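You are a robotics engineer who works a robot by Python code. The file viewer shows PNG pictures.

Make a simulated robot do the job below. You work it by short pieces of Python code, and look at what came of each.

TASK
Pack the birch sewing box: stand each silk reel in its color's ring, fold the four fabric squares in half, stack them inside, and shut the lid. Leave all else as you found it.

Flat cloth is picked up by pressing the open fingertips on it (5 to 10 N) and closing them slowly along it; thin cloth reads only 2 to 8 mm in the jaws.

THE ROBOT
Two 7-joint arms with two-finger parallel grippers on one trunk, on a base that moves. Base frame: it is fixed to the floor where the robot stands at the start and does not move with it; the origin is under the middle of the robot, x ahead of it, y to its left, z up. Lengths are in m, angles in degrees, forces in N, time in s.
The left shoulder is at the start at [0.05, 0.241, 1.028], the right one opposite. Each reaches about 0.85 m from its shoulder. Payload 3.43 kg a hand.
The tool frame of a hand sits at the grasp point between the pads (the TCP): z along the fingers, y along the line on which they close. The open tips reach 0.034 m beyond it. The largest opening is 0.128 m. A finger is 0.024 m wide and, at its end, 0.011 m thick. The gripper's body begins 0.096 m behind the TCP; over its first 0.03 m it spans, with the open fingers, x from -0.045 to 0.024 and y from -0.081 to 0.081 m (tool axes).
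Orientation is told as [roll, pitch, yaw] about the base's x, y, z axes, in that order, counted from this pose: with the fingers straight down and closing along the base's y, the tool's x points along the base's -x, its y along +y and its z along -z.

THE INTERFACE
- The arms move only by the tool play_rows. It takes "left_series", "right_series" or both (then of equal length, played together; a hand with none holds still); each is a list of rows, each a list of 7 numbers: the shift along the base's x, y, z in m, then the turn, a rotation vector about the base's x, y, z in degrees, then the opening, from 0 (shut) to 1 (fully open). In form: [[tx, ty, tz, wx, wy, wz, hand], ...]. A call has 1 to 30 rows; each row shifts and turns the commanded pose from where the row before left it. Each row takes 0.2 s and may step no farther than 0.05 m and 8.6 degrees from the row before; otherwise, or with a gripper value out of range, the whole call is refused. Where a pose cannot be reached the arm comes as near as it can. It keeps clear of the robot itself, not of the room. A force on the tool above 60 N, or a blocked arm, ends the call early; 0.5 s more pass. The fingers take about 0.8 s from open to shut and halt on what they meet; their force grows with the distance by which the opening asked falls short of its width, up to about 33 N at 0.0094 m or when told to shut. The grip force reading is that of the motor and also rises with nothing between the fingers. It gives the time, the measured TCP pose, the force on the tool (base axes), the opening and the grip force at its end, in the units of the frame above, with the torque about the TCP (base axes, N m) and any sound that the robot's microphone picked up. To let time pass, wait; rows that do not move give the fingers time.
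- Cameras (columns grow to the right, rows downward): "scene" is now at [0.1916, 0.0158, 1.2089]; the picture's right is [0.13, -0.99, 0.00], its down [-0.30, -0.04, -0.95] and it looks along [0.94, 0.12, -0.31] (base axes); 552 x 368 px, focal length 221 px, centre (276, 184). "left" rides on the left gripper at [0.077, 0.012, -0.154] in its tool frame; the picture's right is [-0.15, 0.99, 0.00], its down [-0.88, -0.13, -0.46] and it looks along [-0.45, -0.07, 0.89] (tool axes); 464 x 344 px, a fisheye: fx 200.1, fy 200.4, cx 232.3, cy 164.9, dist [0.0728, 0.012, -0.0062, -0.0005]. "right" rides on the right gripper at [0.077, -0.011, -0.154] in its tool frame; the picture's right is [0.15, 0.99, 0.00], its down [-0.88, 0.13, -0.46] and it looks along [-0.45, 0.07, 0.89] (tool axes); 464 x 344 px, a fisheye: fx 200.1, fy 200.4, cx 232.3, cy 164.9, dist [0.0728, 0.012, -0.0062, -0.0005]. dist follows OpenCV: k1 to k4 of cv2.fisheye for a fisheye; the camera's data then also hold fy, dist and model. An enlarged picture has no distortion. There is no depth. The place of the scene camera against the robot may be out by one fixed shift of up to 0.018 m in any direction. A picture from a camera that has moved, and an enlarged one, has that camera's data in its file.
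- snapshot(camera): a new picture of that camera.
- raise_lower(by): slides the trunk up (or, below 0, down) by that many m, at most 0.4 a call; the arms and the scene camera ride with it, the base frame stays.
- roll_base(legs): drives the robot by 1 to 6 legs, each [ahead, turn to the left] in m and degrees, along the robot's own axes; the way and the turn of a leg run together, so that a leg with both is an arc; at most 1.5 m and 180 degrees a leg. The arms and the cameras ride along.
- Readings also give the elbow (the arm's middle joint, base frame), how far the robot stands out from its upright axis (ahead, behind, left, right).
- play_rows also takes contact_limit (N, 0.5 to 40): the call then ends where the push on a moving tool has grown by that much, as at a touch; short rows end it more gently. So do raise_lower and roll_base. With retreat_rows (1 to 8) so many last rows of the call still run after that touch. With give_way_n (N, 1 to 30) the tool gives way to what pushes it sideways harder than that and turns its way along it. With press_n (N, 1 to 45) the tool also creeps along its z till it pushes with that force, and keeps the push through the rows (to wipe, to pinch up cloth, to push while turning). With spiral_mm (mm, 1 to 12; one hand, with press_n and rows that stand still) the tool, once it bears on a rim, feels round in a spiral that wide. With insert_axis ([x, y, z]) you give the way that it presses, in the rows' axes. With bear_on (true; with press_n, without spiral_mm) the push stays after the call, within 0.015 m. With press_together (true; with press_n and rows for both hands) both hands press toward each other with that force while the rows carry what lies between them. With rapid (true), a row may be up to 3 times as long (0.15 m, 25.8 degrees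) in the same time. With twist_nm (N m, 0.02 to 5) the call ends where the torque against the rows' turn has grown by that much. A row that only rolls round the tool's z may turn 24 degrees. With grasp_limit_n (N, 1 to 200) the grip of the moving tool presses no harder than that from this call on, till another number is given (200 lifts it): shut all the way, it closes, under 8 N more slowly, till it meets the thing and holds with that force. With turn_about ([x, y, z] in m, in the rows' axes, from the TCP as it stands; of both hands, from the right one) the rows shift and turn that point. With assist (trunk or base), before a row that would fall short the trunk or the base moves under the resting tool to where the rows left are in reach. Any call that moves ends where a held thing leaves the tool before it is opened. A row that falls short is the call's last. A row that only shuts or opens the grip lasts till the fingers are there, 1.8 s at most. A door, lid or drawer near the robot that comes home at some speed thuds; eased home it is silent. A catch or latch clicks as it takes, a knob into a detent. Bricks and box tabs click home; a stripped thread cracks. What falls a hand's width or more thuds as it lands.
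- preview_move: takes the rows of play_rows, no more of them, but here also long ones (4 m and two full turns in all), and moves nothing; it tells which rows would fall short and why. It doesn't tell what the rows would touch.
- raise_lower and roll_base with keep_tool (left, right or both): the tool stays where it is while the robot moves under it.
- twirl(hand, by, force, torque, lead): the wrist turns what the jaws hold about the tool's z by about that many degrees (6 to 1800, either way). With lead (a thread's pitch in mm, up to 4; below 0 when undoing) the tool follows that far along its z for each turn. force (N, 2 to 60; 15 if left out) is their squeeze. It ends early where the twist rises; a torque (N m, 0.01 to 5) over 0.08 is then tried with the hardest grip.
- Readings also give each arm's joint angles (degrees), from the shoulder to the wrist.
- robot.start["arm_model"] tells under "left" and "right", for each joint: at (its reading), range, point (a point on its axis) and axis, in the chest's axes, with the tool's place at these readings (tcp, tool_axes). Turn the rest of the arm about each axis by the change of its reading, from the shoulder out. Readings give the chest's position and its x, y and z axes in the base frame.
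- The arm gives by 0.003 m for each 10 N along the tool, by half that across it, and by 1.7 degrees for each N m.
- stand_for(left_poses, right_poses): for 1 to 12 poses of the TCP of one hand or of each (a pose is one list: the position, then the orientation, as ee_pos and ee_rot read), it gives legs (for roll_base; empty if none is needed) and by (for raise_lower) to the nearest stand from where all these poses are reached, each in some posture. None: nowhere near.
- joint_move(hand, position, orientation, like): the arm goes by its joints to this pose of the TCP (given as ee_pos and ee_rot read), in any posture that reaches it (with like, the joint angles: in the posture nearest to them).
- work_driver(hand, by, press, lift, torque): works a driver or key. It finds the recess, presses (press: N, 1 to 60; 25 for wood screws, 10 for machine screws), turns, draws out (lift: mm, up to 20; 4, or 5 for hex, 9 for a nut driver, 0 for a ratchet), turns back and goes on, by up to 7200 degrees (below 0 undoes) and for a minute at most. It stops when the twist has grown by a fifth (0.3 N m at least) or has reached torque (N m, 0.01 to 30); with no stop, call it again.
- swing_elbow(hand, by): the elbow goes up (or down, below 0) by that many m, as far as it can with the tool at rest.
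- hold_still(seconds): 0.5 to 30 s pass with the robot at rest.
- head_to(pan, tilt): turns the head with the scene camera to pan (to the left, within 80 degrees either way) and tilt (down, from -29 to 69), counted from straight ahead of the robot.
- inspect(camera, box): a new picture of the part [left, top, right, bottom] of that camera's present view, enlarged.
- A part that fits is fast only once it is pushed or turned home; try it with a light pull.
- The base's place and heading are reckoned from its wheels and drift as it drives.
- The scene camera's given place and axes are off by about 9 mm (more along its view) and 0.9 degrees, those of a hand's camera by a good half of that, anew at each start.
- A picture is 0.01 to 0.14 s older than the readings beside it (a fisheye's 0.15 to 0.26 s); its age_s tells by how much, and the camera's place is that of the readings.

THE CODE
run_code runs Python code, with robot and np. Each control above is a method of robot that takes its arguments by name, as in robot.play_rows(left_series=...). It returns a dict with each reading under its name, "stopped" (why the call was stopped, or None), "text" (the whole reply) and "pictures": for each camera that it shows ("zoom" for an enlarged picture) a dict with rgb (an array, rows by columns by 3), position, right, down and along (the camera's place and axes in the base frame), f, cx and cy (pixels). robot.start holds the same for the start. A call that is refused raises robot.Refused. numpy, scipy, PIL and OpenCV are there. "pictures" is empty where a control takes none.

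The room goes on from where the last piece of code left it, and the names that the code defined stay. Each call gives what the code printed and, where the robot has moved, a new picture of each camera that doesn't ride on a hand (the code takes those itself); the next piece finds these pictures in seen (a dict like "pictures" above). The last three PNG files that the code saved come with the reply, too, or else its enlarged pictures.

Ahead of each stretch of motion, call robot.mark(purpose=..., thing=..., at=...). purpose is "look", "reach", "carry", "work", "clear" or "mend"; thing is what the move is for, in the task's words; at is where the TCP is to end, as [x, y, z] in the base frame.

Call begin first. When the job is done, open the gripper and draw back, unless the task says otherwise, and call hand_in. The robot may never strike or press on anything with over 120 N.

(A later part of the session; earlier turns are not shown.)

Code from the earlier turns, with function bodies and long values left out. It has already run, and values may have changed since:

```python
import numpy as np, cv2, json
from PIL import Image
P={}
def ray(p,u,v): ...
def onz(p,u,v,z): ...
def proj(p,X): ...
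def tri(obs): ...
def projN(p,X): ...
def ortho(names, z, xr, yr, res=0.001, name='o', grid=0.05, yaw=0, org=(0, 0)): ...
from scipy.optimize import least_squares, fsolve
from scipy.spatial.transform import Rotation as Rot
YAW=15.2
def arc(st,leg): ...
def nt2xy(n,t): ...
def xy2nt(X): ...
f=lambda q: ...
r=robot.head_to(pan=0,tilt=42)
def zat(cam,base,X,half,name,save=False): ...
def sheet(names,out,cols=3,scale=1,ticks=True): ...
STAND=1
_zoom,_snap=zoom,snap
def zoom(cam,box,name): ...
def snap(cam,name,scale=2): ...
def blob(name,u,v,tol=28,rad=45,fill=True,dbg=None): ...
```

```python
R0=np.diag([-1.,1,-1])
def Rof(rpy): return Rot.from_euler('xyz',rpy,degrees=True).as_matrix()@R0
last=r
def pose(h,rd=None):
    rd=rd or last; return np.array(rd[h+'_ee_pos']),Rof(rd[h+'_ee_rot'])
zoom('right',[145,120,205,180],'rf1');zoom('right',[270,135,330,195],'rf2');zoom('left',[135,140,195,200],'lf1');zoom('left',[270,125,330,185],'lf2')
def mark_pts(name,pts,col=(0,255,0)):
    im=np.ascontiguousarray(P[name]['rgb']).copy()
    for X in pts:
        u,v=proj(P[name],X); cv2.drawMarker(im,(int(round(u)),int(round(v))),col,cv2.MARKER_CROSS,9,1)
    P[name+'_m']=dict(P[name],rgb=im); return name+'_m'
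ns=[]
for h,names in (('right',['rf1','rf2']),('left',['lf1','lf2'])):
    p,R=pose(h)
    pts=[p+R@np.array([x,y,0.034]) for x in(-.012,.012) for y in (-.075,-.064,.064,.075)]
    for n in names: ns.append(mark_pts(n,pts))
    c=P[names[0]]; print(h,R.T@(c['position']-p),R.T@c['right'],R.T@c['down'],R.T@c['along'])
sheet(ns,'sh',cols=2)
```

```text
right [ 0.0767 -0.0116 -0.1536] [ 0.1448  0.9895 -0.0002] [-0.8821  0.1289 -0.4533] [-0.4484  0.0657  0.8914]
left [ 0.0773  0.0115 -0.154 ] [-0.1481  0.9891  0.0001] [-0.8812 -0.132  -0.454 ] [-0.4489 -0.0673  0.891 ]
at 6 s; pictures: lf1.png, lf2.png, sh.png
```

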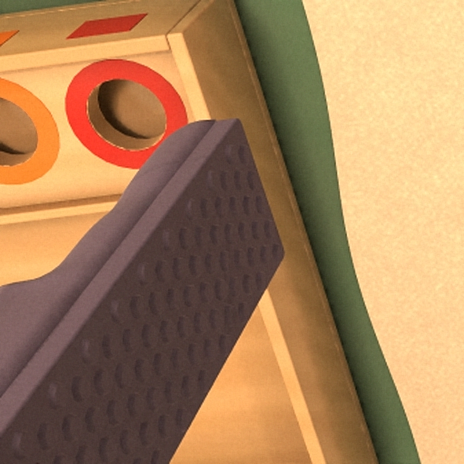

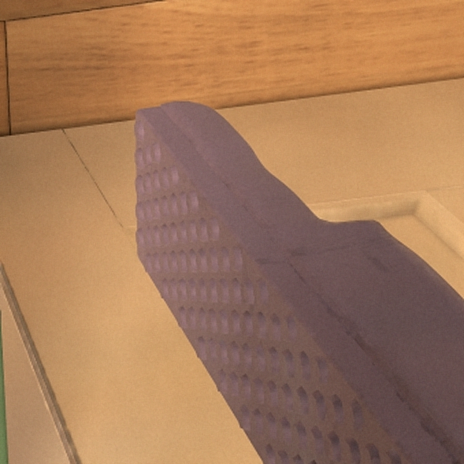

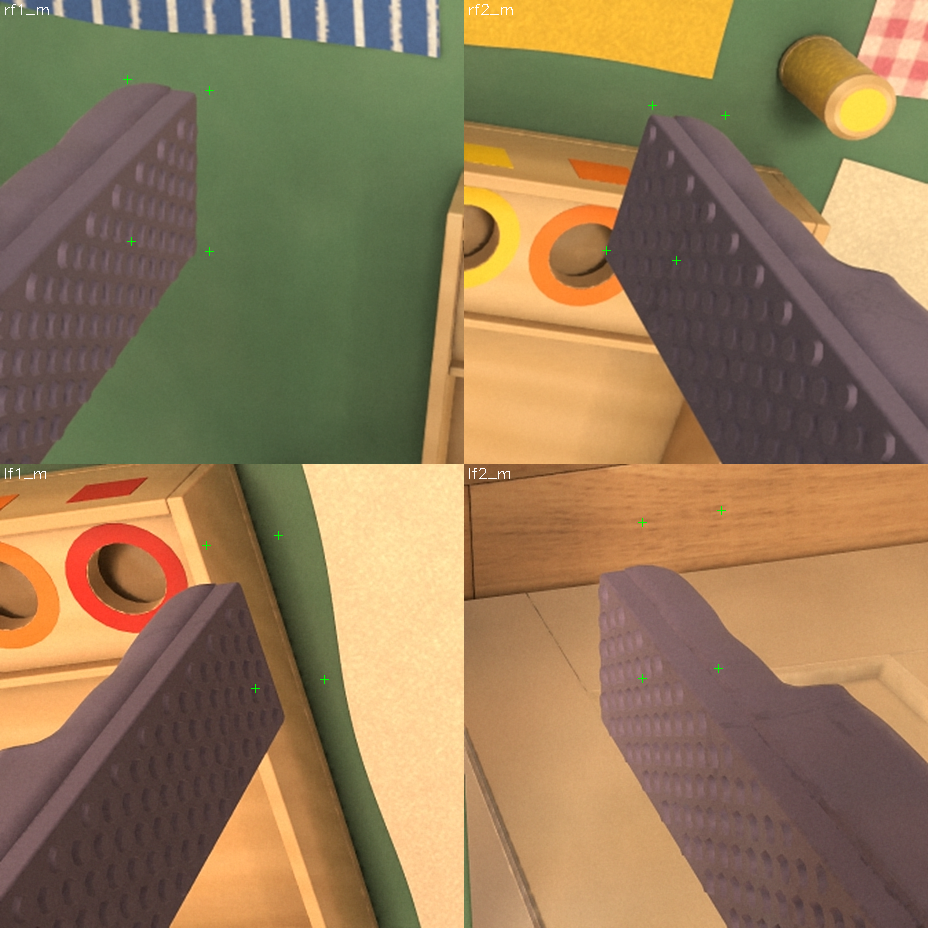

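```python
zoom('scene',[277,70,337,110],'sf1');zoom('scene',[410,70,470,110],'sf2');zoom('scene',[20,55,80,95],'sf3')
ns=[]
for h,names in (('right',['sf1','sf2']),('left',['sf3'])):
    p,R=pose(h)
    pts=[p+R@np.array([x,y,0.034]) for x in(-.0115,.0115) for y in (-.064,.064)]
    for n in names: ns.append(mark_pts(n,pts))
sheet(ns,'sh',cols=2)
```

```text
at 6 s; pictures: sf2.png, sf3.png, sh.png
```

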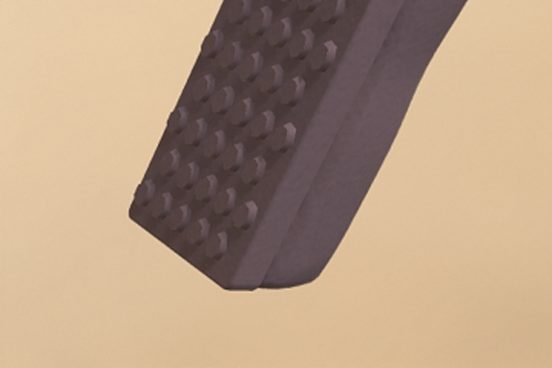

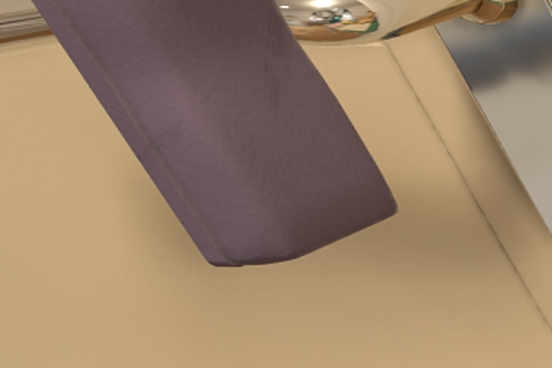

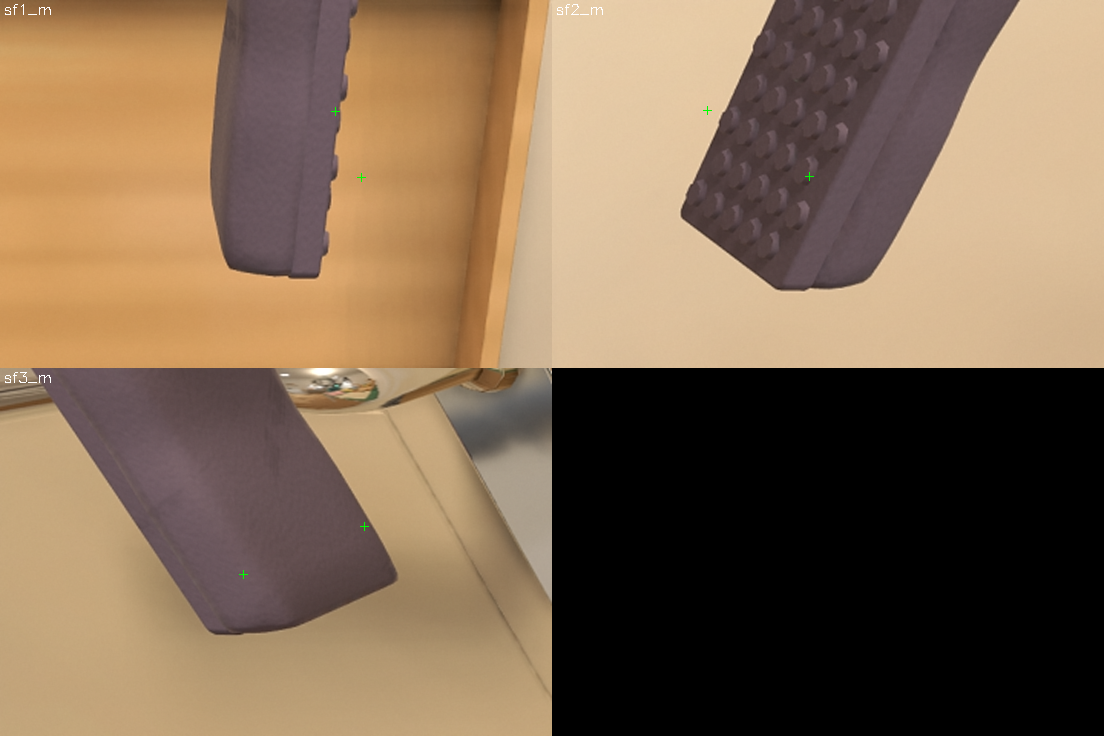

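```python
OBS=[]  # (pic,u,v,feature,sigma_deg)
def add(f,*os,s=0.06):
    for n,u,v in os: OBS.append((n,u,v,f,s))
def bl(n,u,v,tol=22,rad=26):
    e=blob(n,u,v,tol,rad); 
    if np.hypot(e[0][0]-u,e[0][1]-v)>3: print('blob?',n,u,v,e); return (n,u,v)
    return (n,e[0][0],e[0][1])
add('ring_red',('s1rl',134,180),('l1ring',407,224),('lA',207,362))
add('ring_orange',('s1rl',272,182),('l1ring',345,232),('r1ring',396,235),('lA',180,371))
add('ring_yellow',('s1rl',411,183),('l1ring',283,240),('r1ring',317,223.5),('lA',152,381))
add('ring_green',('s1rr',135,186),('l1ring',222,247),('r1ring',236,212),('lA',125,390))
add('ring_blue',('s1rr',274,188),('l1ring',162,255),('r1ring',153.5,199.5),('lA',100,398))
add('ring_purple',('s1rr',413,189),('l1ring',102,263),('r1ring',69.5,187),('lA',75,406))
add('reel_red',bl('s1reel',422,247),bl('l1reel',100,189),bl('sD',393,224))
add('reel_orange',bl('s1reel',358,108),bl('l1reel',177,301),bl('sD',320,129))
add('reel_blue',bl('s1reel',351,58),bl('l1reel',198,346))
add('reel_green',bl('s1reel',165,59),bl('l1reel',311,331),bl('r1reel',213,362),bl('sD',145,103))
add('reel_purple',bl('s1reel',118,114),bl('l1reel',317,277),bl('r1reel',288,292),bl('sD',113,147))
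add('reel_yellow',bl('s1box',32,302),bl('l1ring',413,123),bl('rf2',400,110,rad=35),bl('lA',201,321))
add('boxFR',('s1rr',532,237),('l1reel',273,121),('r1reel',407,69),s=0.12)
add('boxFL',('s1rl',13,222),('l1box',186,68),s=0.15)
add('boxBL',('s1box',104,62),('r1box',266,327),('l1box',245,270),s=0.15)
add('boxBR',('s1box',453,66),('r1reel',374,400),('l1reel',411,333),s=0.15)
add('yel_bl',('s1box',102,338),('l1ring',396,127),('rf2',248,78),('sA',397,135),('lA',188,316),s=0.1)
add('yel_br',('s1box',467,358),('l1ring',83,153),('r1ring',78,37),('sB',112,145),s=0.1)
add('yel_fl',('s1',184,353),('l1',262/2,65/2),('r1',665/2,111/2),('sA',378,318),('lA',107,171),s=0.2)
add('yel_fr',('l1',116/2,113/2),('r1',476/2,53/2),('sB',181,316),('rA',149,186),s=0.2)
add('pink_fr',('s1',159,357),('l1',288/2,52/2),('r1',690/2,116/2),('sA',336,328),('lA',128,156),s=0.2)
add('pink_fl',('l1',492/2,9/2),('r1',819/2,166/2),('lA',307,69),('rA',421,159),s=0.2)
add('pink_bl',('s1',93,224),('l1',517/2,213/2),('r1',769/2,316/2),('sA',158,158),('lA',370,245),s=0.2)
add('cr_fr',('l1box',218,42),('rf2',379,158),('sA',350,126),('lA',231,314),s=0.1)
add('cr_fl',('s1',99,212),('l1',527/2,240/2),('r1',761/2,335/2),('sA',163,140),('lA',385,261),s=0.2)
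add('cr_bl',('s1',147,153),('l1',532/2,397/2),('sA',227,47),s=0.2)
add('blue_bl',('s1',348,227),('l1reel',284,57),('rf1',440,57),('sB',138,139),s=0.15)
add('blue_fl',('s1',382,364),('l1',94/2,130/2),('r1',432/2,53/2),('sB',230,303),s=0.2)
add('blue_fr',('s1',548,363),('r1',238/2,42/2),('sB',449,273),s=0.2)
FOBS=[]
def addf(n,h,rd,u,v,sx,sy): p,R=pose(h,rd); FOBS.append((n,p,R,u,v,sx,sy,rd[h+'_width']))
addf('rf1','right',last,196,95,1,-1);addf('rf1','right',last,196,253,-1,-1);addf('rf2','right',last,187,116,1,1);addf('rf2','right',last,145,254,-1,1)
addf('lf1','left',last,239,120,1,-1);addf('lf1','left',last,284,254,-1,-1);addf('lf2','left',last,135,111,1,1);addf('lf2','left',last,137,252,-1,1)
addf('sf1','right',last,320,277,1,1);addf('sf2','right',last,224,289,1,-1);addf('sf2','right',last,128,214,-1,-1);addf('sf3','left',last,211,264,1,-1);addf('sD','right',robot.start,280,325,1,1)
CAL=dict(scene=np.zeros(6),left=np.zeros(6),right=np.zeros(6)); ODO={}
def corr(p,cal=None,odo=None):
    cal=cal or CAL; c=cal[p['cam']]; M=np.stack([p['right'],p['down'],p['along']],1); U,_,V=np.linalg.svd(M); M=U@V
    pos=p['position']+M@c[:3]; M=M@Rot.from_rotvec(c[3:]).as_matrix()
    if odo is not None:
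        Rz=Rot.from_rotvec([0,0,odo[2]]).as_matrix(); pos=Rz@pos+np.r_[odo[:2],0]; M=Rz@M
    return dict(p,position=pos,right=M[:,0],down=M[:,1],along=M[:,2])
def camdir(p,u,v):
    o,d=ray(dict(p,right=np.array([1.,0,0]),down=np.array([0,1.,0]),along=np.array([0,0,1.])),u,v); return d
def BA(ref=1,zfix=None):
    feats=sorted({o[3] for o in OBS}); X0={f:tri([o[:3] for o in OBS if o[3]==f])[0] for f in feats}
    stands=sorted({P[o[0]]['stand'] for o in OBS}-{ref})
    D=[camdir(P[o[0]],o[1],o[2]) for o in OBS]; FD=[camdir(P[o[0]],o[3],o[4]) for o in FOBS]
    def unpack(x):
        cal=dict(scene=x[:6],left=x[6:12],right=x[12:18]); g=x[18:21]; odo={s:x[21+3*i:24+3*i] for i,s in enumerate(stands)}
        k=21+3*len(stands); return cal,g,odo,{f:x[k+3*i:k+3*i+3] for i,f in enumerate(feats)}
    def res(x):
        cal,g,odo,X=unpack(x); C={n:corr(P[n],cal,odo.get(P[n]['stand'])) for n in {o[0] for o in OBS}}; r=[]
        def e(c,Y,d):
            v=Y-c['position']; v=np.array([v@c['right'],v@c['down'],v@c['along']]); return np.degrees(v/np.linalg.norm(v)-d)
        for o,d in zip(OBS,D): r+=list(e(C[o[0]],X[o[3]],d)/o[4])
        for o,d in zip(FOBS,FD):
            Y=o[1]+o[2]@np.array([o[5]*(0.0115+g[0]),o[6]*(o[7]/2+g[1]),0.034+g[2]]); r+=list(e(corr(P[o[0]],cal),Y,d)/0.1)
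        r+=list(g/0.0006)
        r+=list(cal['scene']/np.r_[[.01]*3,[.012]*3])+list(cal['left']/np.r_[[.004]*3,[.007]*3])+list(cal['right']/np.r_[[.004]*3,[.007]*3])
        for s in stands: r+=list(odo[s]/np.array([.01,.01,.015]))
        for grp in (('yel_','pink_','cr_','blue_'),('ring_',),('reel_',),('box',)):
            zs=np.array([X[f][2] for f in feats if f.startswith(grp)]); r+=list((zs-zs.mean())/0.0005)
            if zfix and grp[0] in zfix: r.append((zs.mean()-zfix[grp[0]])/0.0005)
        return np.array(r)
    x0=np.r_[np.zeros(21+3*len(stands)),np.concatenate([X0[f] for f in feats])]
    s=least_squares(res,x0,loss='soft_l1',x_scale=0.01,max_nfev=30); cal,g,odo,X=unpack(s.x)
    CAL.update(cal); ODO.update(odo); rr=res(s.x)
    e=np.linalg.norm(rr[:3*len(OBS)].reshape(-1,3),axis=1); ef=np.linalg.norm(rr[3*len(OBS):3*len(OBS)+3*len(FOBS)].reshape(-1,3),axis=1)
    print('rms',np.sqrt((e**2).mean()),'fing',ef.round(1),'g',g,'odo',odo); print([(OBS[i][0],OBS[i][3],round(e[i],1)) for i in np.argsort(-e)[:6]])
    for k,v in cal.items(): print(k,v[:3],np.degrees(v[3:]))
    return X
import time; t0=time.time(); F=BA(); print(time.time()-t0)
for f,X in F.items(): print(f,X,xy2nt(X))
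```

```text
blob? s1box 32 302 ((29.1023006439209, 303.8291320800781), (20.89128303527832, 28.54541015625), 72.00666046142578)
rms 0.9327411051455752 fing [0.6 0.9 0.1 1.1 1.  0.9 0.4 1.3 1.2 0.8 0.4 0.2 2.8] g [-0.0001  0.0002  0.0013] odo {0: array([-0.0013, -0.0009, -0.0005])}
[('lA', 'ring_orange', np.float64(3.4)), ('l1box', 'boxFL', np.float64(3.3)), ('s1rl', 'boxFL', np.float64(2.9)), ('s1box', 'reel_yellow', np.float64(2.3)), ('r1', 'pink_bl', np.float64(2.1)), ('lA', 'ring_red', np.float64(2.0))]
scene [ 0.0047 -0.0121  0.001 ] [-0.4099  0.0301 -0.4977]
left [ 0.0056 -0.0079  0.0004] [-0.2453  0.1104 -0.2014]
right [-0.0014 -0.0016  0.0033] [-0.0364  0.5937 -0.1374]
3.643224000930786
blue_bl [ 0.8465 -0.092   0.7395] [ 0.7927 -0.3107  0.7395]
blue_fl [ 0.5995 -0.1557  0.7394] [ 0.5377 -0.3075  0.7394]
blue_fr [ 0.6685 -0.4     0.7395] [ 0.5402 -0.5613  0.7395]
boxBL [1.0271 0.3053 0.7919] [1.0712 0.0253 0.7919]
boxBR [ 1.1136 -0.0033  0.7919] [ 1.0738 -0.2951  0.7919]
boxFL [0.7963 0.2453 0.7917] [0.8328 0.028  0.7917]
boxFR [ 0.8818 -0.0669  0.7919] [ 0.8334 -0.2958  0.7919]
cr_bl [0.9683 0.5699 0.7395] [1.0838 0.2961 0.7395]
cr_fl [0.7184 0.5087 0.7395] [0.8266 0.3025 0.7395]
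cr_fr [0.7818 0.263  0.7396] [0.8234 0.0489 0.7396]
pink_bl [0.685  0.4894 0.7396] [0.7893 0.2926 0.7396]
pink_fl [0.4395 0.4179 0.7394] [0.5337 0.2881 0.7394]
pink_fr [0.5104 0.1757 0.7394] [0.5386 0.0357 0.7394]
reel_blue [ 1.1673 -0.2314  0.7888] [ 1.0658 -0.5294  0.7888]
reel_green [ 1.1288 -0.1095  0.7889] [ 1.0606 -0.4016  0.7889]
reel_orange [ 1.1053 -0.2291  0.7888] [ 1.0065 -0.5109  0.7888]
reel_purple [ 1.0546 -0.0816  0.7888] [ 0.9963 -0.3553  0.7888]
reel_red [ 0.9756 -0.2456  0.7888] [ 0.8771 -0.4928  0.7888]
reel_yellow [0.7538 0.2253 0.7889] [0.7865 0.0198 0.7889]
ring_blue [0.8883 0.023  0.7844] [ 0.8632 -0.2107  0.7844]
ring_green [0.8752 0.071  0.7846] [ 0.8632 -0.1609  0.7846]
ring_orange [0.8491 0.1675 0.7841] [ 0.8633 -0.061   0.7841]
ring_purple [ 0.9013 -0.0252  0.7845] [ 0.8632 -0.2606  0.7845]
ring_red [0.8357 0.2157 0.7845] [ 0.863  -0.011   0.7845]
ring_yellow [0.8625 0.1192 0.7845] [ 0.8635 -0.1111  0.7845]
yel_bl [0.7748 0.1932 0.7394] [ 0.7984 -0.0167  0.7394]
yel_br [ 0.829  -0.0537  0.7395] [ 0.7859 -0.2692  0.7395]
yel_fl [0.5256 0.1411 0.7394] [ 0.5442 -0.0017  0.7394]
yel_fr [ 0.5783 -0.1064  0.7394] [ 0.5302 -0.2543  0.7394]
at 6 s; pictures: none, as the robot has not moved
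```

```python
def C(n):
    if n+'_c' not in P or True: P[n+'_c']=corr(P[n],CAL,ODO.get(P[n]['stand']) if P[n]['stand']!=STAND else None)
    return n+'_c'
def top(names,z,nr,tr,res=0.001,name='o',grid=0.05): return ortho([C(n) for n in names],z,nr,tr,res,name,grid,yaw=YAW)
def at(n,u,v,z): return xy2nt(onz(C(n),u,v,z))
top(['r1box','r1ring'],0.7845,(0.82,1.09),(-0.31,0.04),0.0003,'o1',0.01)
top(['s1box','s1rl','s1rr'],0.7845,(0.82,0.92),(-0.31,0.04),0.0003,'o2',0.01)
top(['r1reel'],0.7878,(0.97,1.09),(-0.43,-0.33),0.0002,'o3',0.01);
```

```text
at 6 s; pictures: o1.png, o2.png, o3.png
```

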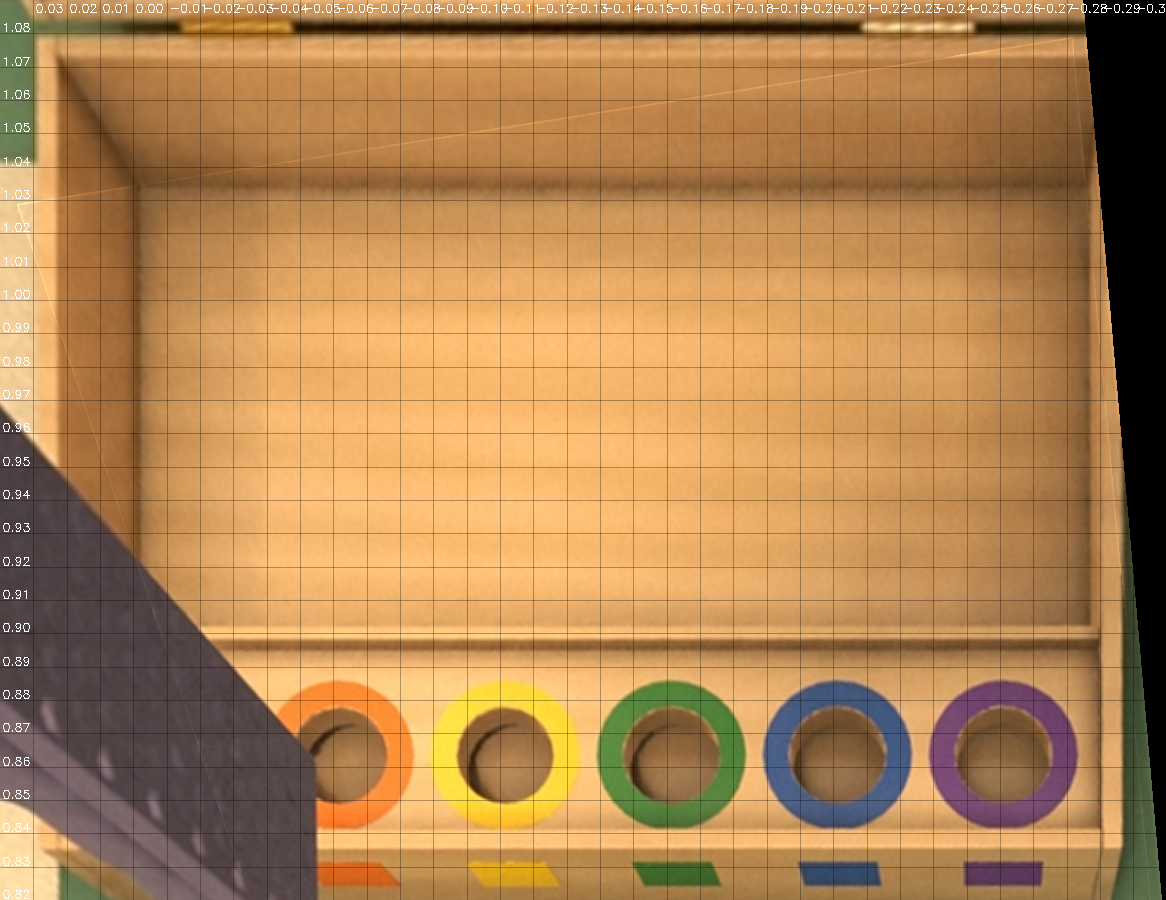

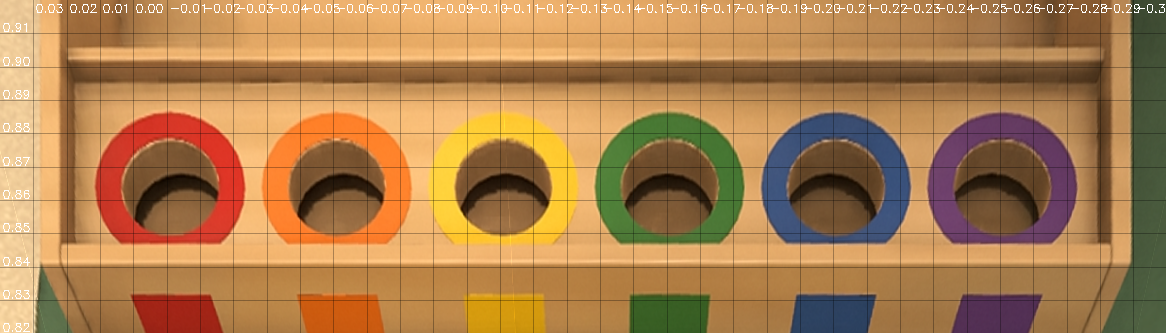

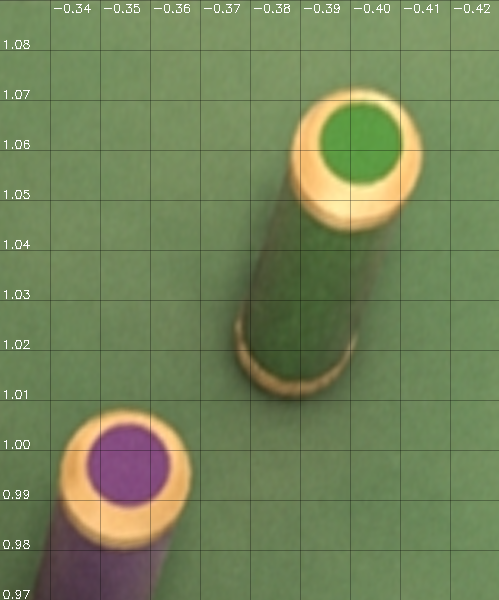

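```python
from scipy.interpolate import PchipInterpolator, CubicSpline
from scipy.spatial.transform import Slerp
def RT(): return Rot.from_euler('z',YAW,degrees=True).as_matrix()
def W(p): return RT()@np.array(p,float)
def ori(tilt=0,yaw=0,side=0,spin=0):
    # table frame; spin about the fingers first, then lean (tilt>0: fingers point ahead; side>0: to the left), then yaw
    return RT()@Rot.from_euler('z',yaw,degrees=True).as_matrix()@Rot.from_euler('x',side,degrees=True).as_matrix()@Rot.from_euler('y',-tilt,degrees=True).as_matrix()@Rot.from_euler('z',spin,degrees=True).as_matrix()@R0
TIP=0.034
OPEN={'left':1.0,'right':1.0}
def tipof(h,rd=None):
    p,R=pose(h,rd); return xy2nt(p+TIP*R[:,2])
def wp(tip,R,w=None): return (W(tip),R,None if w is None else min(1,w/0.128))
def plan(paths,v=0.04,wdeg=7.0,nmin=3,start=None,ease=1.5):
    # paths: hand -> list of (tip point in base frame, R, opening); smooth monotone spline through them
    D={}
    for h,ws in paths.items():
        p,R=start[h][:2] if start else pose(h); o=start[h][2] if start else OPEN[h]
        pts=[p+TIP*R[:,2]];Rs=[R];os=[o]
        for a,b,c in ws: pts.append(a);Rs.append(b);os.append(os[-1] if c is None else c)
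        D[h]=(np.array(pts),Rs,np.array(os))
    K=len(pts); seg=np.zeros(K-1)
    for h,(pts,Rs,os) in D.items():
        for i in range(K-1):
            d=max(np.linalg.norm(pts[i+1]-pts[i]),np.linalg.norm(pts[i+1]-TIP*Rs[i+1][:,2]-pts[i]+TIP*Rs[i][:,2]))
            seg[i]=max(seg[i],d/v,np.degrees(Rot.from_matrix(Rs[i+1]@Rs[i].T).magnitude())/wdeg,0.3)
    T=np.r_[0,np.cumsum(seg)]; N=max(nmin,int(np.ceil(T[-1]+ease)))
    while True:
        k=np.arange(N)+0.5; w=np.minimum(1,np.minimum(k,N-k)/max(ease,0.5)); s=np.r_[0,np.cumsum(w)]/w.sum()*T[-1]; s=np.clip(s,0,T[-1])
        rows={};ok=True;end={}
        for h,(pts,Rs,os) in D.items():
            X=PchipInterpolator(T,pts)(s); Rr=Slerp(T,Rot.from_matrix(np.array(Rs)))(s); O=np.interp(s,T,os)
            X=X-TIP*Rr.as_matrix()[:,:,2]
            dX=np.diff(X,axis=0); dR=(Rr[1:]*Rr[:-1].inv()).as_rotvec(degrees=True)
            if np.linalg.norm(dX,axis=1).max()>0.0495 or np.linalg.norm(dR,axis=1).max()>8.5: ok=False
            rows[h]=np.c_[dX,dR,O[1:]].tolist(); end[h]=(X[-1],Rs[-1],os[-1])
        if ok: return rows,end
        N+=1
def brief(r,hs=('left','right')):
    print('t=%.1f stopped=%s'%(r['time'],r['stopped']),[l for l in r['text'].split('\n') if not l.startswith(('time','left_','right_','trunk','robot x','stands','chest','head'))])
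    for h in hs: print(' ',h,'tip',tipof(h,r),'rot',r[h+'_ee_rot'],'F',r[h+'_ft_force'],'w',r[h+'_width'],'g',r[h+'_gripper_force'],'q',r[h+'_joint angles'],'elb',xy2nt(np.array(r[h+'_elbow'])))
def play(rows,quiet=False,**kw):
    global last
    n=len(next(iter(rows.values())))
    for i in range(0,n,30):
        r=robot.play_rows(**{h+'_series':rw[i:i+30] for h,rw in rows.items()},**kw); last=r
        for h,rw in rows.items(): OPEN[h]=rw[i:i+30][-1][6]
        if r['stopped']: break
    if not quiet: brief(r,rows.keys())
    return r
def go(paths,v=0.04,wdeg=7.0,nmin=3,ease=1.5,quiet=False,**kw):
    rows,_=plan(paths,v,wdeg,nmin,ease=ease); return play(rows,quiet,**kw)
def prev(paths):
    rows={}
    for h,ws in paths.items():
        p,R=pose(h); rw=[]
        for a,b,c in ws:
            q=a-TIP*b[:,2]; rw.append(list(q-p)+list(Rot.from_matrix(b@R.T).as_rotvec(degrees=True))+[OPEN[h] if c is None else c]); p,R=q,b
        rows[h+'_series']=rw
    print(robot.preview_move(**rows)['text'])
def mark(purpose,thing,w): robot.mark(purpose=purpose,thing=thing,at=[float(x) for x in (w[0]-TIP*w[1][:,2])])
def grip(ws,n=1,**kw): return play({h:[[0,0,0,0,0,0,w/0.128]]*n for h,w in ws.items()},**kw)
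REEL={c:xy2nt(F['reel_'+c]) for c in 'red orange yellow green blue purple'.split()}
RING={c:xy2nt(F['ring_'+c]) for c in REEL}
TILT=dict(red=22,orange=30,yellow=12,green=36,blue=38,purple=28)
def reelwp(topc,R,dz=0,w=None,back=0):
    z=RT().T@R[:,2]; return wp(np.array(topc)+[0,0,-0.007+dz]+(0.010-back)*z,R,w)
for c in ['red','orange','blue','green','purple']:
    R=ori(TILT[c]); print(c); prev({'right':[reelwp(REEL[c],R,0.05,0.06),reelwp(REEL[c],R),reelwp(REEL[c],R,0.075),reelwp(RING[c],R,0.06),reelwp(RING[c],R,0.025)]})
c='yellow';R=ori(TILT[c]); prev({'left':[reelwp(REEL[c],R,0.05,0.06),reelwp(REEL[c],R),reelwp(REEL[c],R,0.075),reelwp(RING[c],R,0.06),reelwp(RING[c],R,0.025)]})
```

```text
red
every row is in reach
orange
every row is in reach
blue
every row is in reach
green
every row is in reach
purple
every row is in reach
left hand would fall short: row 4, 5 (row 4: joint 1, 2 at its end (1 is at the shoulder); short by 0.136 m and 0.0 degrees; another posture of the arm reaches the last pose; with assist the robot looks for a place from which the rows are in reach)
at 6 s; pictures: scene
```

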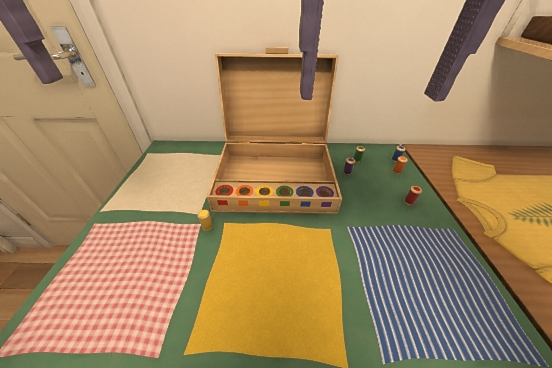

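```python
AM=robot.start['arm_model']
def fk(h,q,full=False):
    m=AM[h]; R=np.eye(3); t=np.zeros(3); pts=[]
    for i in range(7):
        a=np.array(m['axis'][i]);a=a/np.linalg.norm(a); p=np.array(m['point'][i]); pts.append(R@p+t)
        th=np.radians(q[i]-m['at'][i]); K=np.array([[0,-a[2],a[1]],[a[2],0,-a[0]],[-a[1],a[0],0]]); Ri=np.eye(3)+np.sin(th)*K+(1-np.cos(th))*K@K
        t=t+R@(p-Ri@p); R=R@Ri
    out=(R@np.array(m['tcp'])+t,R@np.array(m['tool_axes']).T)
    return out+(pts,) if full else out
def chest(rd=None):
    rd=rd or last; return np.array(rd['chest position']),np.array(rd['chest axes']).T
def chest_at(n,t,hd,z=1.0285): return W([n,t,z]),Rot.from_euler('z',YAW+hd,degrees=True).as_matrix()
def ik(h,w,q0,ch=None,wq=0.00005):
    cp,cR=ch or chest(); p=cR.T@(w[0]-TIP*w[1][:,2]-cp); R=cR.T@w[1]; lo,hi=np.array(AM[h]['range']).T
    q0=np.clip(np.array(q0,float),lo+1,hi-1)
    def res(q):
        a,b=fk(h,q); return np.r_[a-p,0.2*Rot.from_matrix(b@R.T).as_rotvec(),wq*(q-q0)]
    s=least_squares(res,q0,bounds=(lo,hi),max_nfev=60); return s.x,np.linalg.norm(s.fun[:6]),cR@fk(h,s.x,True)[2][3]+cp
for h in AM:
    cp,cR=chest(); a,b=fk(h,last[h+'_joint angles']); print(h,cR@a+cp,last[h+'_ee_pos'])
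rng=np.random.default_rng(0)
def sols(h,w,ch=None,n=25):
    lo,hi=np.array(AM[h]['range']).T; out=[]
    for i in range(n):
        q,e,el=ik(h,w,rng.uniform(lo,hi),ch,wq=1e-6)
        if e<0.002: out.append((q,el))
    return sorted(out,key=lambda o:(o[0][1]>90,o[0][5]>0,o[0][0]))
for h,w,nm in [('left',reelwp(REEL['yellow'],ori(12),0.1),'yreel'),('left',wp([0.66,-0.05,0.74],ori(spin=-90)),'cloth'),('right',wp([0.66,-0.22,0.74],ori(spin=90)),'cloth')]:
    print(h,nm)
    for q,el in sols(h,w): print(q.round(0),xy2nt(el).round(2))
```

```text
left [0.6834 0.4129 1.1073] [0.6833, 0.413, 1.1075]
right [ 0.7515 -0.0464  1.1131] [0.7519, -0.0465, 1.113]
left yreel
[  79.   30.  -55.  100.   72. -115.   59.] [0.6  0.25 0.98]
[  79.   30.  -55.  100.   72. -115.   59.] [0.6  0.25 0.98]
[  86.   34.  -65.  100.   79. -108.   61.] [0.6  0.26 1.02]
[103.  37. -87. 100.  92. -93.  62.] [0.58 0.28 1.09]
[  87.   34.  -66.  100. -100.  107. -119.] [0.6  0.26 1.02]
[  96.   36.  -78.  100.  -93.   99. -118.] [0.59 0.27 1.06]
[  98.   37.  -80.  100.  -92.   98. -118.] [0.59 0.27 1.07]
[ 105.   37.  -90.  100.  -87.   91. -118.] [0.58 0.28 1.1 ]
[-54. 147.  63. 100. 108. -74.  59.] [0.56 0.26 1.18]
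[-54. 147.  63. 100. 108. -74.  59.] [0.55 0.26 1.18]
[ -55.  146.   64.  100.  -73.   75. -121.] [0.56 0.26 1.17]
left cloth
[ 77.  30. -80. 115.  82. -98.  -7.] [0.6  0.24 0.97]
[ 112.   25. -118.  115.  102.  -66.   -8.] [0.6  0.22 1.13]
[  59.   24.  -60.  115. -110.  115.  168.] [0.59 0.22 0.89]
[  59.   24.  -60.  115. -110.  115.  168.] [0.59 0.22 0.89]
[  66.   27.  -67.  115. -106.  109.  170.] [0.59 0.23 0.92]
[  72.   29.  -74.  115. -101.  103.  172.] [0.6  0.24 0.95]
[ 137.    3. -146.  115.  -44.   36.  151.] [0.56 0.11 1.24]
right cloth
[  59.   24.  -60.  115.   70. -115.  -10.] [ 0.59 -0.49  0.89]
[  69.   28.  -71.  115.   77. -106.   -7.] [ 0.61 -0.51  0.93]
[  59.   24.  -60.  115. -110.  115.  170.] [ 0.59 -0.49  0.89]
[  65.   26.  -66.  115. -106.  110.  172.] [ 0.6  -0.5   0.91]
[ 118.   22. -124.  115.  -74.   60.  172.] [ 0.6  -0.48  1.15]
[ 120.   20. -126.  115.  -72.   58.  171.] [ 0.6  -0.47  1.17]
at 6 s; pictures: none, as the robot has not moved
```

```python
c='red';R=ori(TILT[c])
mark('reach','red silk reel',reelwp(REEL[c],R))
go({'right':[reelwp(REEL[c],R,0.035,0.056,back=0.02)]},v=0.045)
def hand_view(h,name,X,half=45,pts=()):
    snap(h,name+'f',1); u,v=proj(C(name+'f'),X)
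    z=zoom(h,[int(u-half),int(v-half),int(u+half),int(v+half)],name)
    n=mark_pts(C(name),pts); Image.fromarray(P[n]['rgb']).save(name+'.png')
def circ(c,r,n=12): return [W(np.array(c)+[r*np.cos(a),r*np.sin(a),0]) for a in np.arange(n)*2*np.pi/n]
hand_view('right','h_red',W(REEL[c]),50,circ(REEL[c],0.0085)+circ(REEL[c]-[0,0,0.047],0.013))
```

```text
t=8.6 stopped=None ["right joints allow a turn about the tool's z of: [320.0, -20.0]"]
  right tip [ 0.8738 -0.493   0.8262] rot [-0.1, -22.2, 15.0] F [-1.8, 2.1, 0.3] w 0.0551 g 0.1 q [121.0, 56.1, -124.8, 92.5, -86.2, 62.7, -145.2] elb [ 0.5064 -0.6267  1.116 ]
at 9 s; pictures: scene, h_redf.png, h_red.png
```

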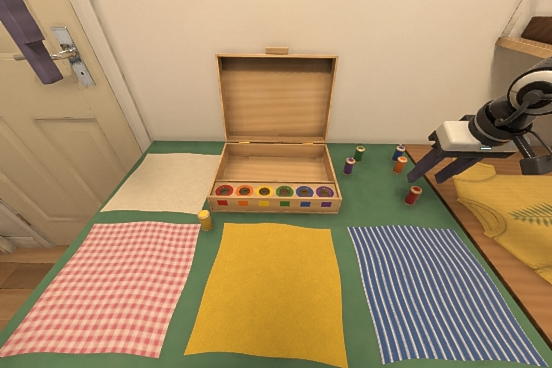

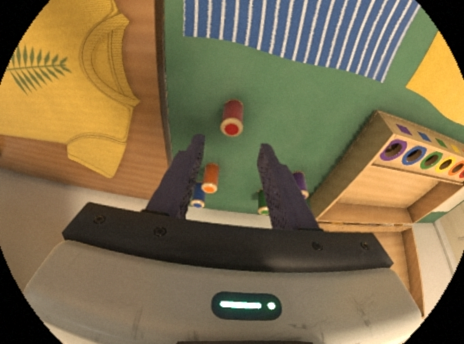

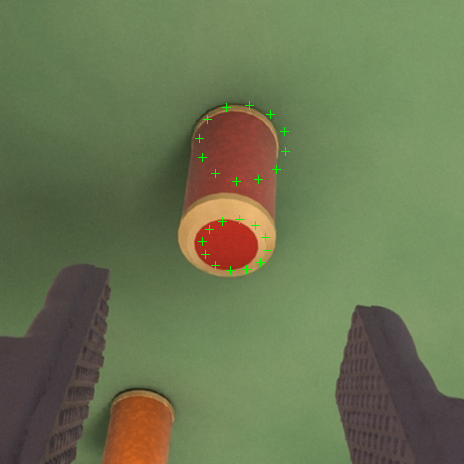

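```python
print(last['robot x, y, heading'],last['chest position'],last['chest axes'])
o=bl('h_red',226,244,rad=45); print(o,at(*o,0.7888))
zoom('scene',[330,135,440,215],'s2reel')
for u,v in ((118,114),(165,59),(422,247)): print(at(*bl('s1reel',u,v),0.7888),at(*bl('s2reel',u,v),0.7888))
zoom('right',[170,120,290,240],'h_red2'); zoom('right',[365,100,464,199],'h_red3')
```

```text
[0.3114, -0.0637, 16.0] [0.3118, -0.0604, 1.0292] [[0.9622, 0.2722, 0.0], [-0.2722, 0.9622, 0.0], [0.0, 0.0, 1.0]]
('h_red', 225.80429077148438, 244.3510284423828) [ 0.8771 -0.4951  0.7888]
[ 0.9965 -0.3551  0.7888] [ 0.9964 -0.355   0.7888]
[ 1.0609 -0.4014  0.7888] [ 1.0607 -0.4013  0.7888]
[ 0.8769 -0.4923  0.7888] [ 0.8769 -0.4922  0.7888]
at 9 s; pictures: s2reel.png, h_red2.png, h_red3.png
```

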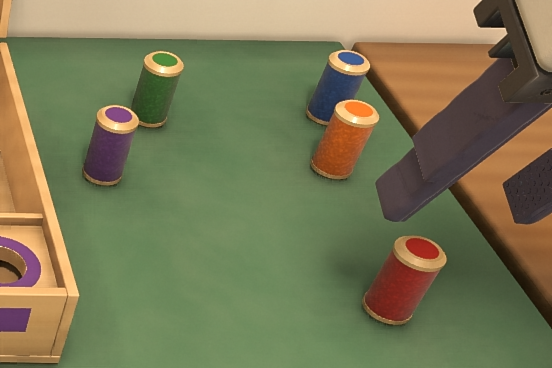

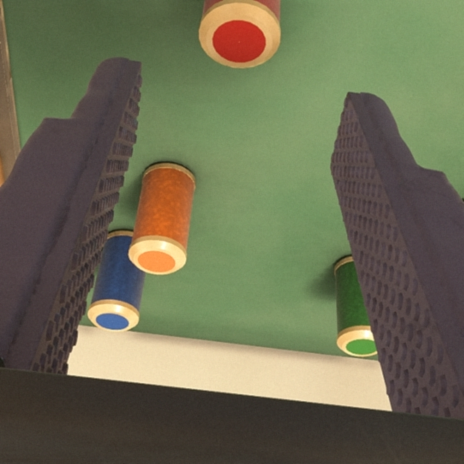

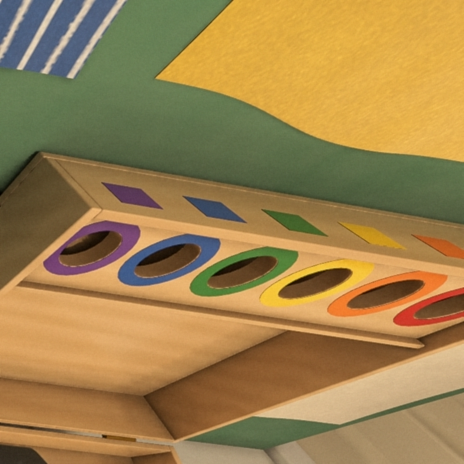

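```python
add('reel_red',bl('h_red2',239,42,rad=40),s=0.12);add('reel_orange',bl('h_red2',156,262),s=0.12);add('reel_blue',bl('h_red2',112,322),s=0.12)
add('ring_purple',('h_red3',92,249),s=0.15);add('ring_blue',('h_red3',169,260),s=0.15);add('ring_green',('h_red3',243,272),s=0.15);add('yel_br',('h_red3',156,78),s=0.15)
addf('h_red2','right',last,141,62,1,-1);addf('h_red2','right',last,349,93,1,1)
F=BA()
for c in REEL: REEL[c]=xy2nt(F['reel_'+c]);RING[c]=xy2nt(F['ring_'+c]); print(c,REEL[c],RING[c])
print(xy2nt(F['yel_br']), at('h_red',225.8,244.35,REEL['red'][2]))
```

```text
rms 0.9771107114581224 fing [0.3 1.4 0.4 1.4 1.3 0.9 0.5 1.5 0.4 0.9 0.3 0.3 3.7 1.7 0.3] g [0.     0.0006 0.0009] odo {0: array([-0.0029, -0.0013,  0.0004])}
[('lA', 'ring_orange', np.float64(3.7)), ('l1box', 'boxFL', np.float64(3.4)), ('s1box', 'reel_yellow', np.float64(3.0)), ('s1rl', 'boxFL', np.float64(2.8)), ('lA', 'ring_red', np.float64(2.4)), ('r1', 'pink_bl', np.float64(1.8))]
scene [ 0.004  -0.0119  0.0006] [-0.312   0.1599 -0.4794]
left [ 0.0051 -0.0083 -0.0012] [-0.4276  0.2539 -0.2169]
right [-0.0005 -0.0017  0.0014] [-0.173   0.372  -0.2343]
red [ 0.8788 -0.4952  0.7876] [ 0.8646 -0.0112  0.7839]
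orange [ 1.0099 -0.5146  0.7874] [ 0.8649 -0.0614  0.7836]
yellow [0.7877 0.0196 0.7878] [ 0.8651 -0.1116  0.7839]
green [ 1.0647 -0.4044  0.7876] [ 0.8651 -0.1617  0.784 ]
blue [ 1.0701 -0.5339  0.7873] [ 0.8651 -0.2116  0.7839]
purple [ 0.9997 -0.3575  0.7876] [ 0.8651 -0.2617  0.784 ]
[ 0.7878 -0.2703  0.7383] [ 0.8783 -0.495   0.7876]
at 9 s; pictures: none, as the robot has not moved
```

```python
def pick(h,c,R):
    mark('reach',c+' silk reel',reelwp(REEL[c],R))
    go({h:[reelwp(REEL[c],R,0,0.046)]},v=0.022,ease=1,quiet=True)
    r=grip({h:0},grasp_limit_n=18)
    return r
def hover(c,R,zb=0.797,off=(0,0,0)):
    return reelwp(np.array([RING[c][0],RING[c][1],zb+0.05])+off,R)
def carry(h,c,R,off=(0,0,0)):
    mark('carry',c+' silk reel',reelwp([RING[c][0],RING[c][1],0.81],R))
    a=REEL[c]; b=np.array([RING[c][0],RING[c][1],a[2]])+off; d=(b-a)/np.linalg.norm(b-a)
    return go({h:[reelwp(a+d*0.004,R,0.045),reelwp(a+d*0.035,R,0.08),reelwp(b-d*0.03,R,0.08),hover(c,R,off=off)]},v=0.04)
c='red';R=ori(TILT[c]); r=pick('right',c,R)
if 0.02<r['right_width']<0.029:
    carry('right',c,R)
    tp=np.array([RING[c][0],RING[c][1],0.847])
    hand_view('right','c_red',W(tp-[0,0,0.04]),45,circ(tp,0.0085)+circ(RING[c],0.0145))
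    u,v=proj(C('s1'),W(tp-[0,0,0.04])); zoom('scene',[int(u-45),int(v-30),int(u+45),int(v+30)],'c_reds')
```

```text
t=11.5 stopped=None ["right joints allow a turn about the tool's z of: [320.0, -20.0]"]
  right tip [ 0.8816 -0.4951  0.7713] rot [0.2, -21.7, 15.1] F [-1.1, 1.0, -0.1] w 0.0249 g 15.9 q [113.8, 55.0, -125.4, 90.2, -88.7, 56.4, -144.9] elb [ 0.5198 -0.6231  1.096 ]
t=16.0 stopped=None ["right joints allow a turn about the tool's z of: [290.0, -60.0]"]
  right tip [ 0.8682 -0.0108  0.8305] rot [0.0, -22.3, 15.7] F [-1.0, 0.8, 0.3] w 0.0249 g 15.9 q [98.2, -14.8, -92.5, 51.2, -101.5, 82.4, -112.8] elb [ 0.6277 -0.2794  1.07  ]
at 16 s; pictures: scene, c_redf.png, c_red.png, c_reds.png
```

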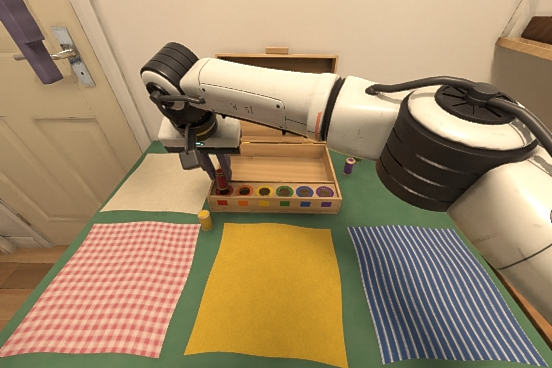

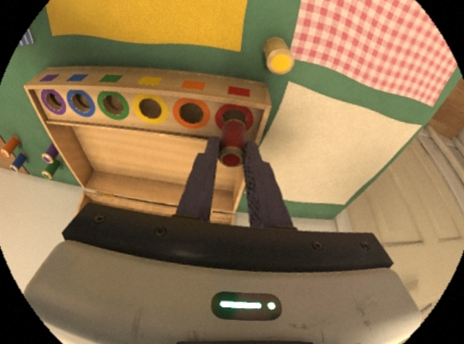

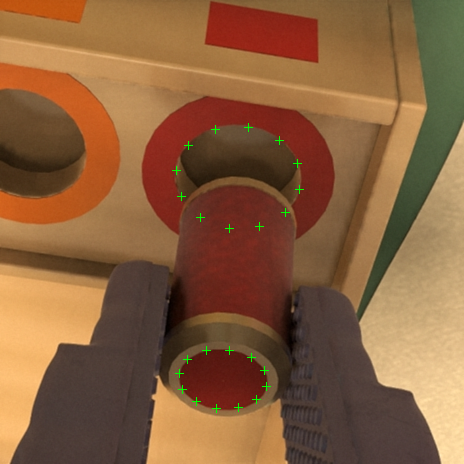

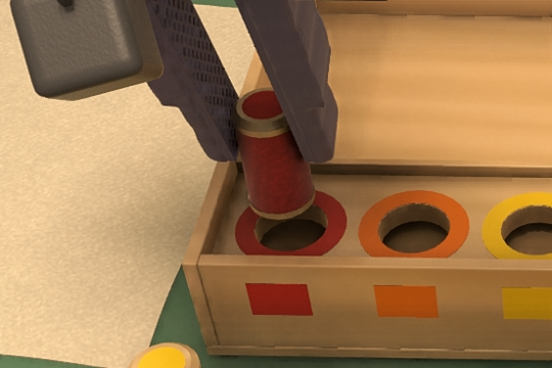

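```python
r=go({'right':[hover(c,R,zb=0.757)]},v=0.005,ease=0.5,contact_limit=6)
print('reel bottom z',tipof('right')[2]+0.007+0.01*np.cos(np.radians(TILT[c]))-0.05)
zoom('scene',[int(u-45),int(v-30),int(u+45),int(v+30)],'c_reds')
```

```text
t=18.5 stopped=stopped in row 9 (right hand): the force on the tool changed by as much as was asked; the commanded pose now lies on the row's line, as far along as the tool got ["right joints allow a turn about the tool's z of: [290.0, -60.0]", "stopped in row 9 (right hand): the force on the tool changed by as much as was asked; the commanded pose now lies on the row's line, as far along as the tool got"]
  right tip [ 0.8695 -0.0116  0.7987] rot [0.0, -21.8, 15.2] F [-0.4, 1.3, 1.0] w 0.0249 g 15.7 q [95.1, -15.0, -94.4, 50.7, -102.6, 80.1, -111.9] elb [ 0.6292 -0.2777  1.054 ]
reel bottom z 0.7650033204317167
at 18 s; pictures: scene, c_reds.png
```

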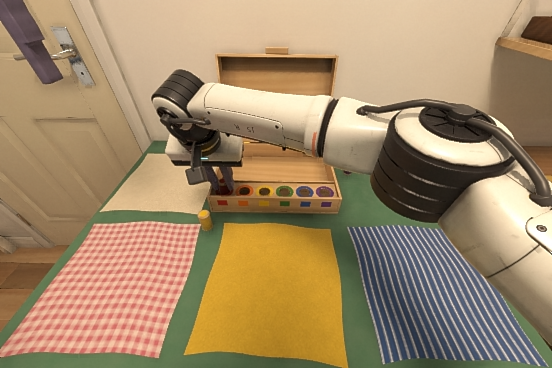

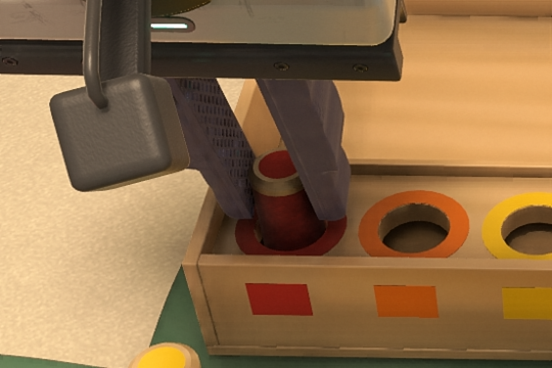

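```python
def release(h,c):
    p,R=pose(h); mark('clear',c+' silk reel',wp(tipof(h)+[0,0,0.04],R))
    grip({h:0.035},quiet=True)
def next_reel(h,c):
    t0=tipof(h); _,Ra=pose(h); R=ori(TILT[c]); e=reelwp(REEL[c],R,0.022,0.056,back=0.016); te=xy2nt(e[0]); d=(te-t0)*[1,1,0]; d/=np.linalg.norm(d)
    mark('reach',c+' silk reel',reelwp(REEL[c],R))
    r=go({h:[wp(t0+[0,0,0.03],Ra,0.035),wp(t0+d*0.03+[0,0,0.055],Ra,0.045),wp(np.r_[(te-d*0.04)[:2],0.845],R,0.056),e]},v=0.045)
    hand_view(h,'h_'+c,W(REEL[c]),45,circ(REEL[c],0.0085)+circ(REEL[c]-[0,0,0.047],0.013))
    u,v=proj(C('h_'+c),W(REEL[c])); e=blob('h_'+c,int(u),int(v),22,55); m=at('h_'+c,*e[0],REEL[c][2]); print('seen',m,'model',REEL[c],e)
    return m
release('right','red')
m=next_reel('right','orange')
```

```text
t=22.5 stopped=None ["right joints allow a turn about the tool's z of: [330.0, -10.0]"]
  right tip [ 1.0065 -0.5144  0.8076] rot [0.1, -29.9, 15.2] F [-0.3, 2.2, 0.0] w 0.0566 g 0.0 q [91.4, 43.6, -90.1, 58.8, -98.3, 62.6, -162.1] elb [ 0.5777 -0.5777  1.035 ]
seen [ 1.0087 -0.5132  0.7874] model [ 1.0099 -0.5146  0.7874] ((243.42539978027344, 239.64694213867188), (49.497169494628906, 75.75221252441406), 94.89456176757812)
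at 22 s; pictures: scene, h_orangef.png, h_orange.png
```

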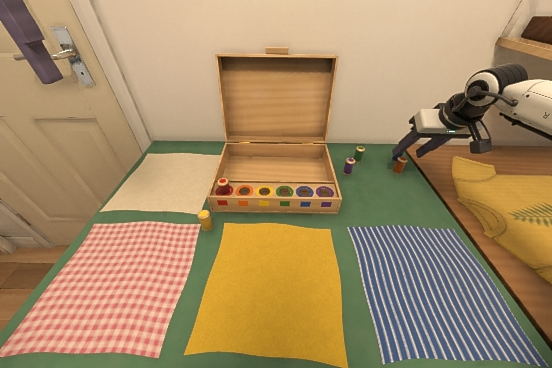

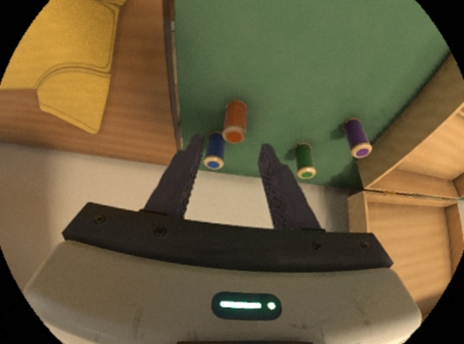

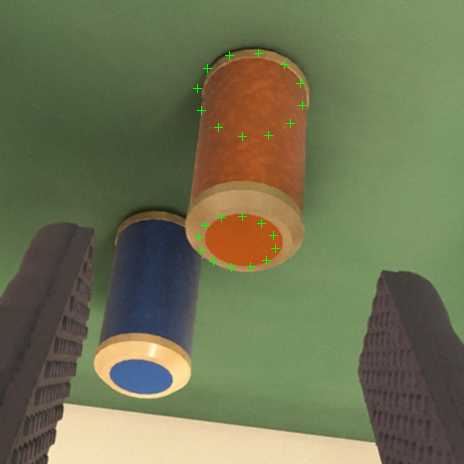

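```python
def pick_carry(h,c):
    R=ori(TILT[c]); r=pick(h,c,R)
    assert 0.02<r[h+'_width']<0.029
    g=tipof(h); off=np.r_[(g-xy2nt(reelwp(REEL[c],R)[0]))[:1],0,0]
    carry(h,c,R,off=off)
    tp=np.array([RING[c][0],RING[c][1],0.847])
    hand_view(h,'c_'+c,W(tp-[0,0,0.04]),45,circ(tp,0.0085)+circ(tp-[0,0,0.0465],0.013)+circ(RING[c],0.0145))
    u,v=proj(C('s1'),W(tp-[0,0,0.04])); zoom('scene',[int(u-45),int(v-30),int(u+45),int(v+30)],'c_s')
    n=mark_pts(C('c_s'),circ(tp,0.0085)+circ(tp-[0,0,0.0465],0.013)); Image.fromarray(P[n]['rgb']).save('c_s.png')
    return off
c='orange'; REEL[c]=m; off=pick_carry('right',c)
```

```text
t=24.8 stopped=None ["right joints allow a turn about the tool's z of: [340.0, -10.0]"]
  right tip [ 1.0135 -0.5134  0.7712] rot [-0.3, -30.3, 14.9] F [-0.8, 2.1, -0.6] w 0.0251 g 15.7 q [87.7, 42.0, -90.7, 56.6, -99.6, 58.3, -161.5] elb [ 0.5827 -0.5708  1.019 ]
t=28.2 stopped=None ["right joints allow a turn about the tool's z of: [300.0, -70.0]"]
  right tip [ 0.8703 -0.0606  0.8319] rot [0.2, -29.9, 15.1] F [-0.5, 0.8, -0.2] w 0.0249 g 15.6 q [98.4, -1.9, -94.1, 73.9, -109.9, 81.2, -101.4] elb [ 0.6433 -0.3478  1.072 ]
at 28 s; pictures: scene, c_orangef.png, c_orange.png, c_s.png
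```

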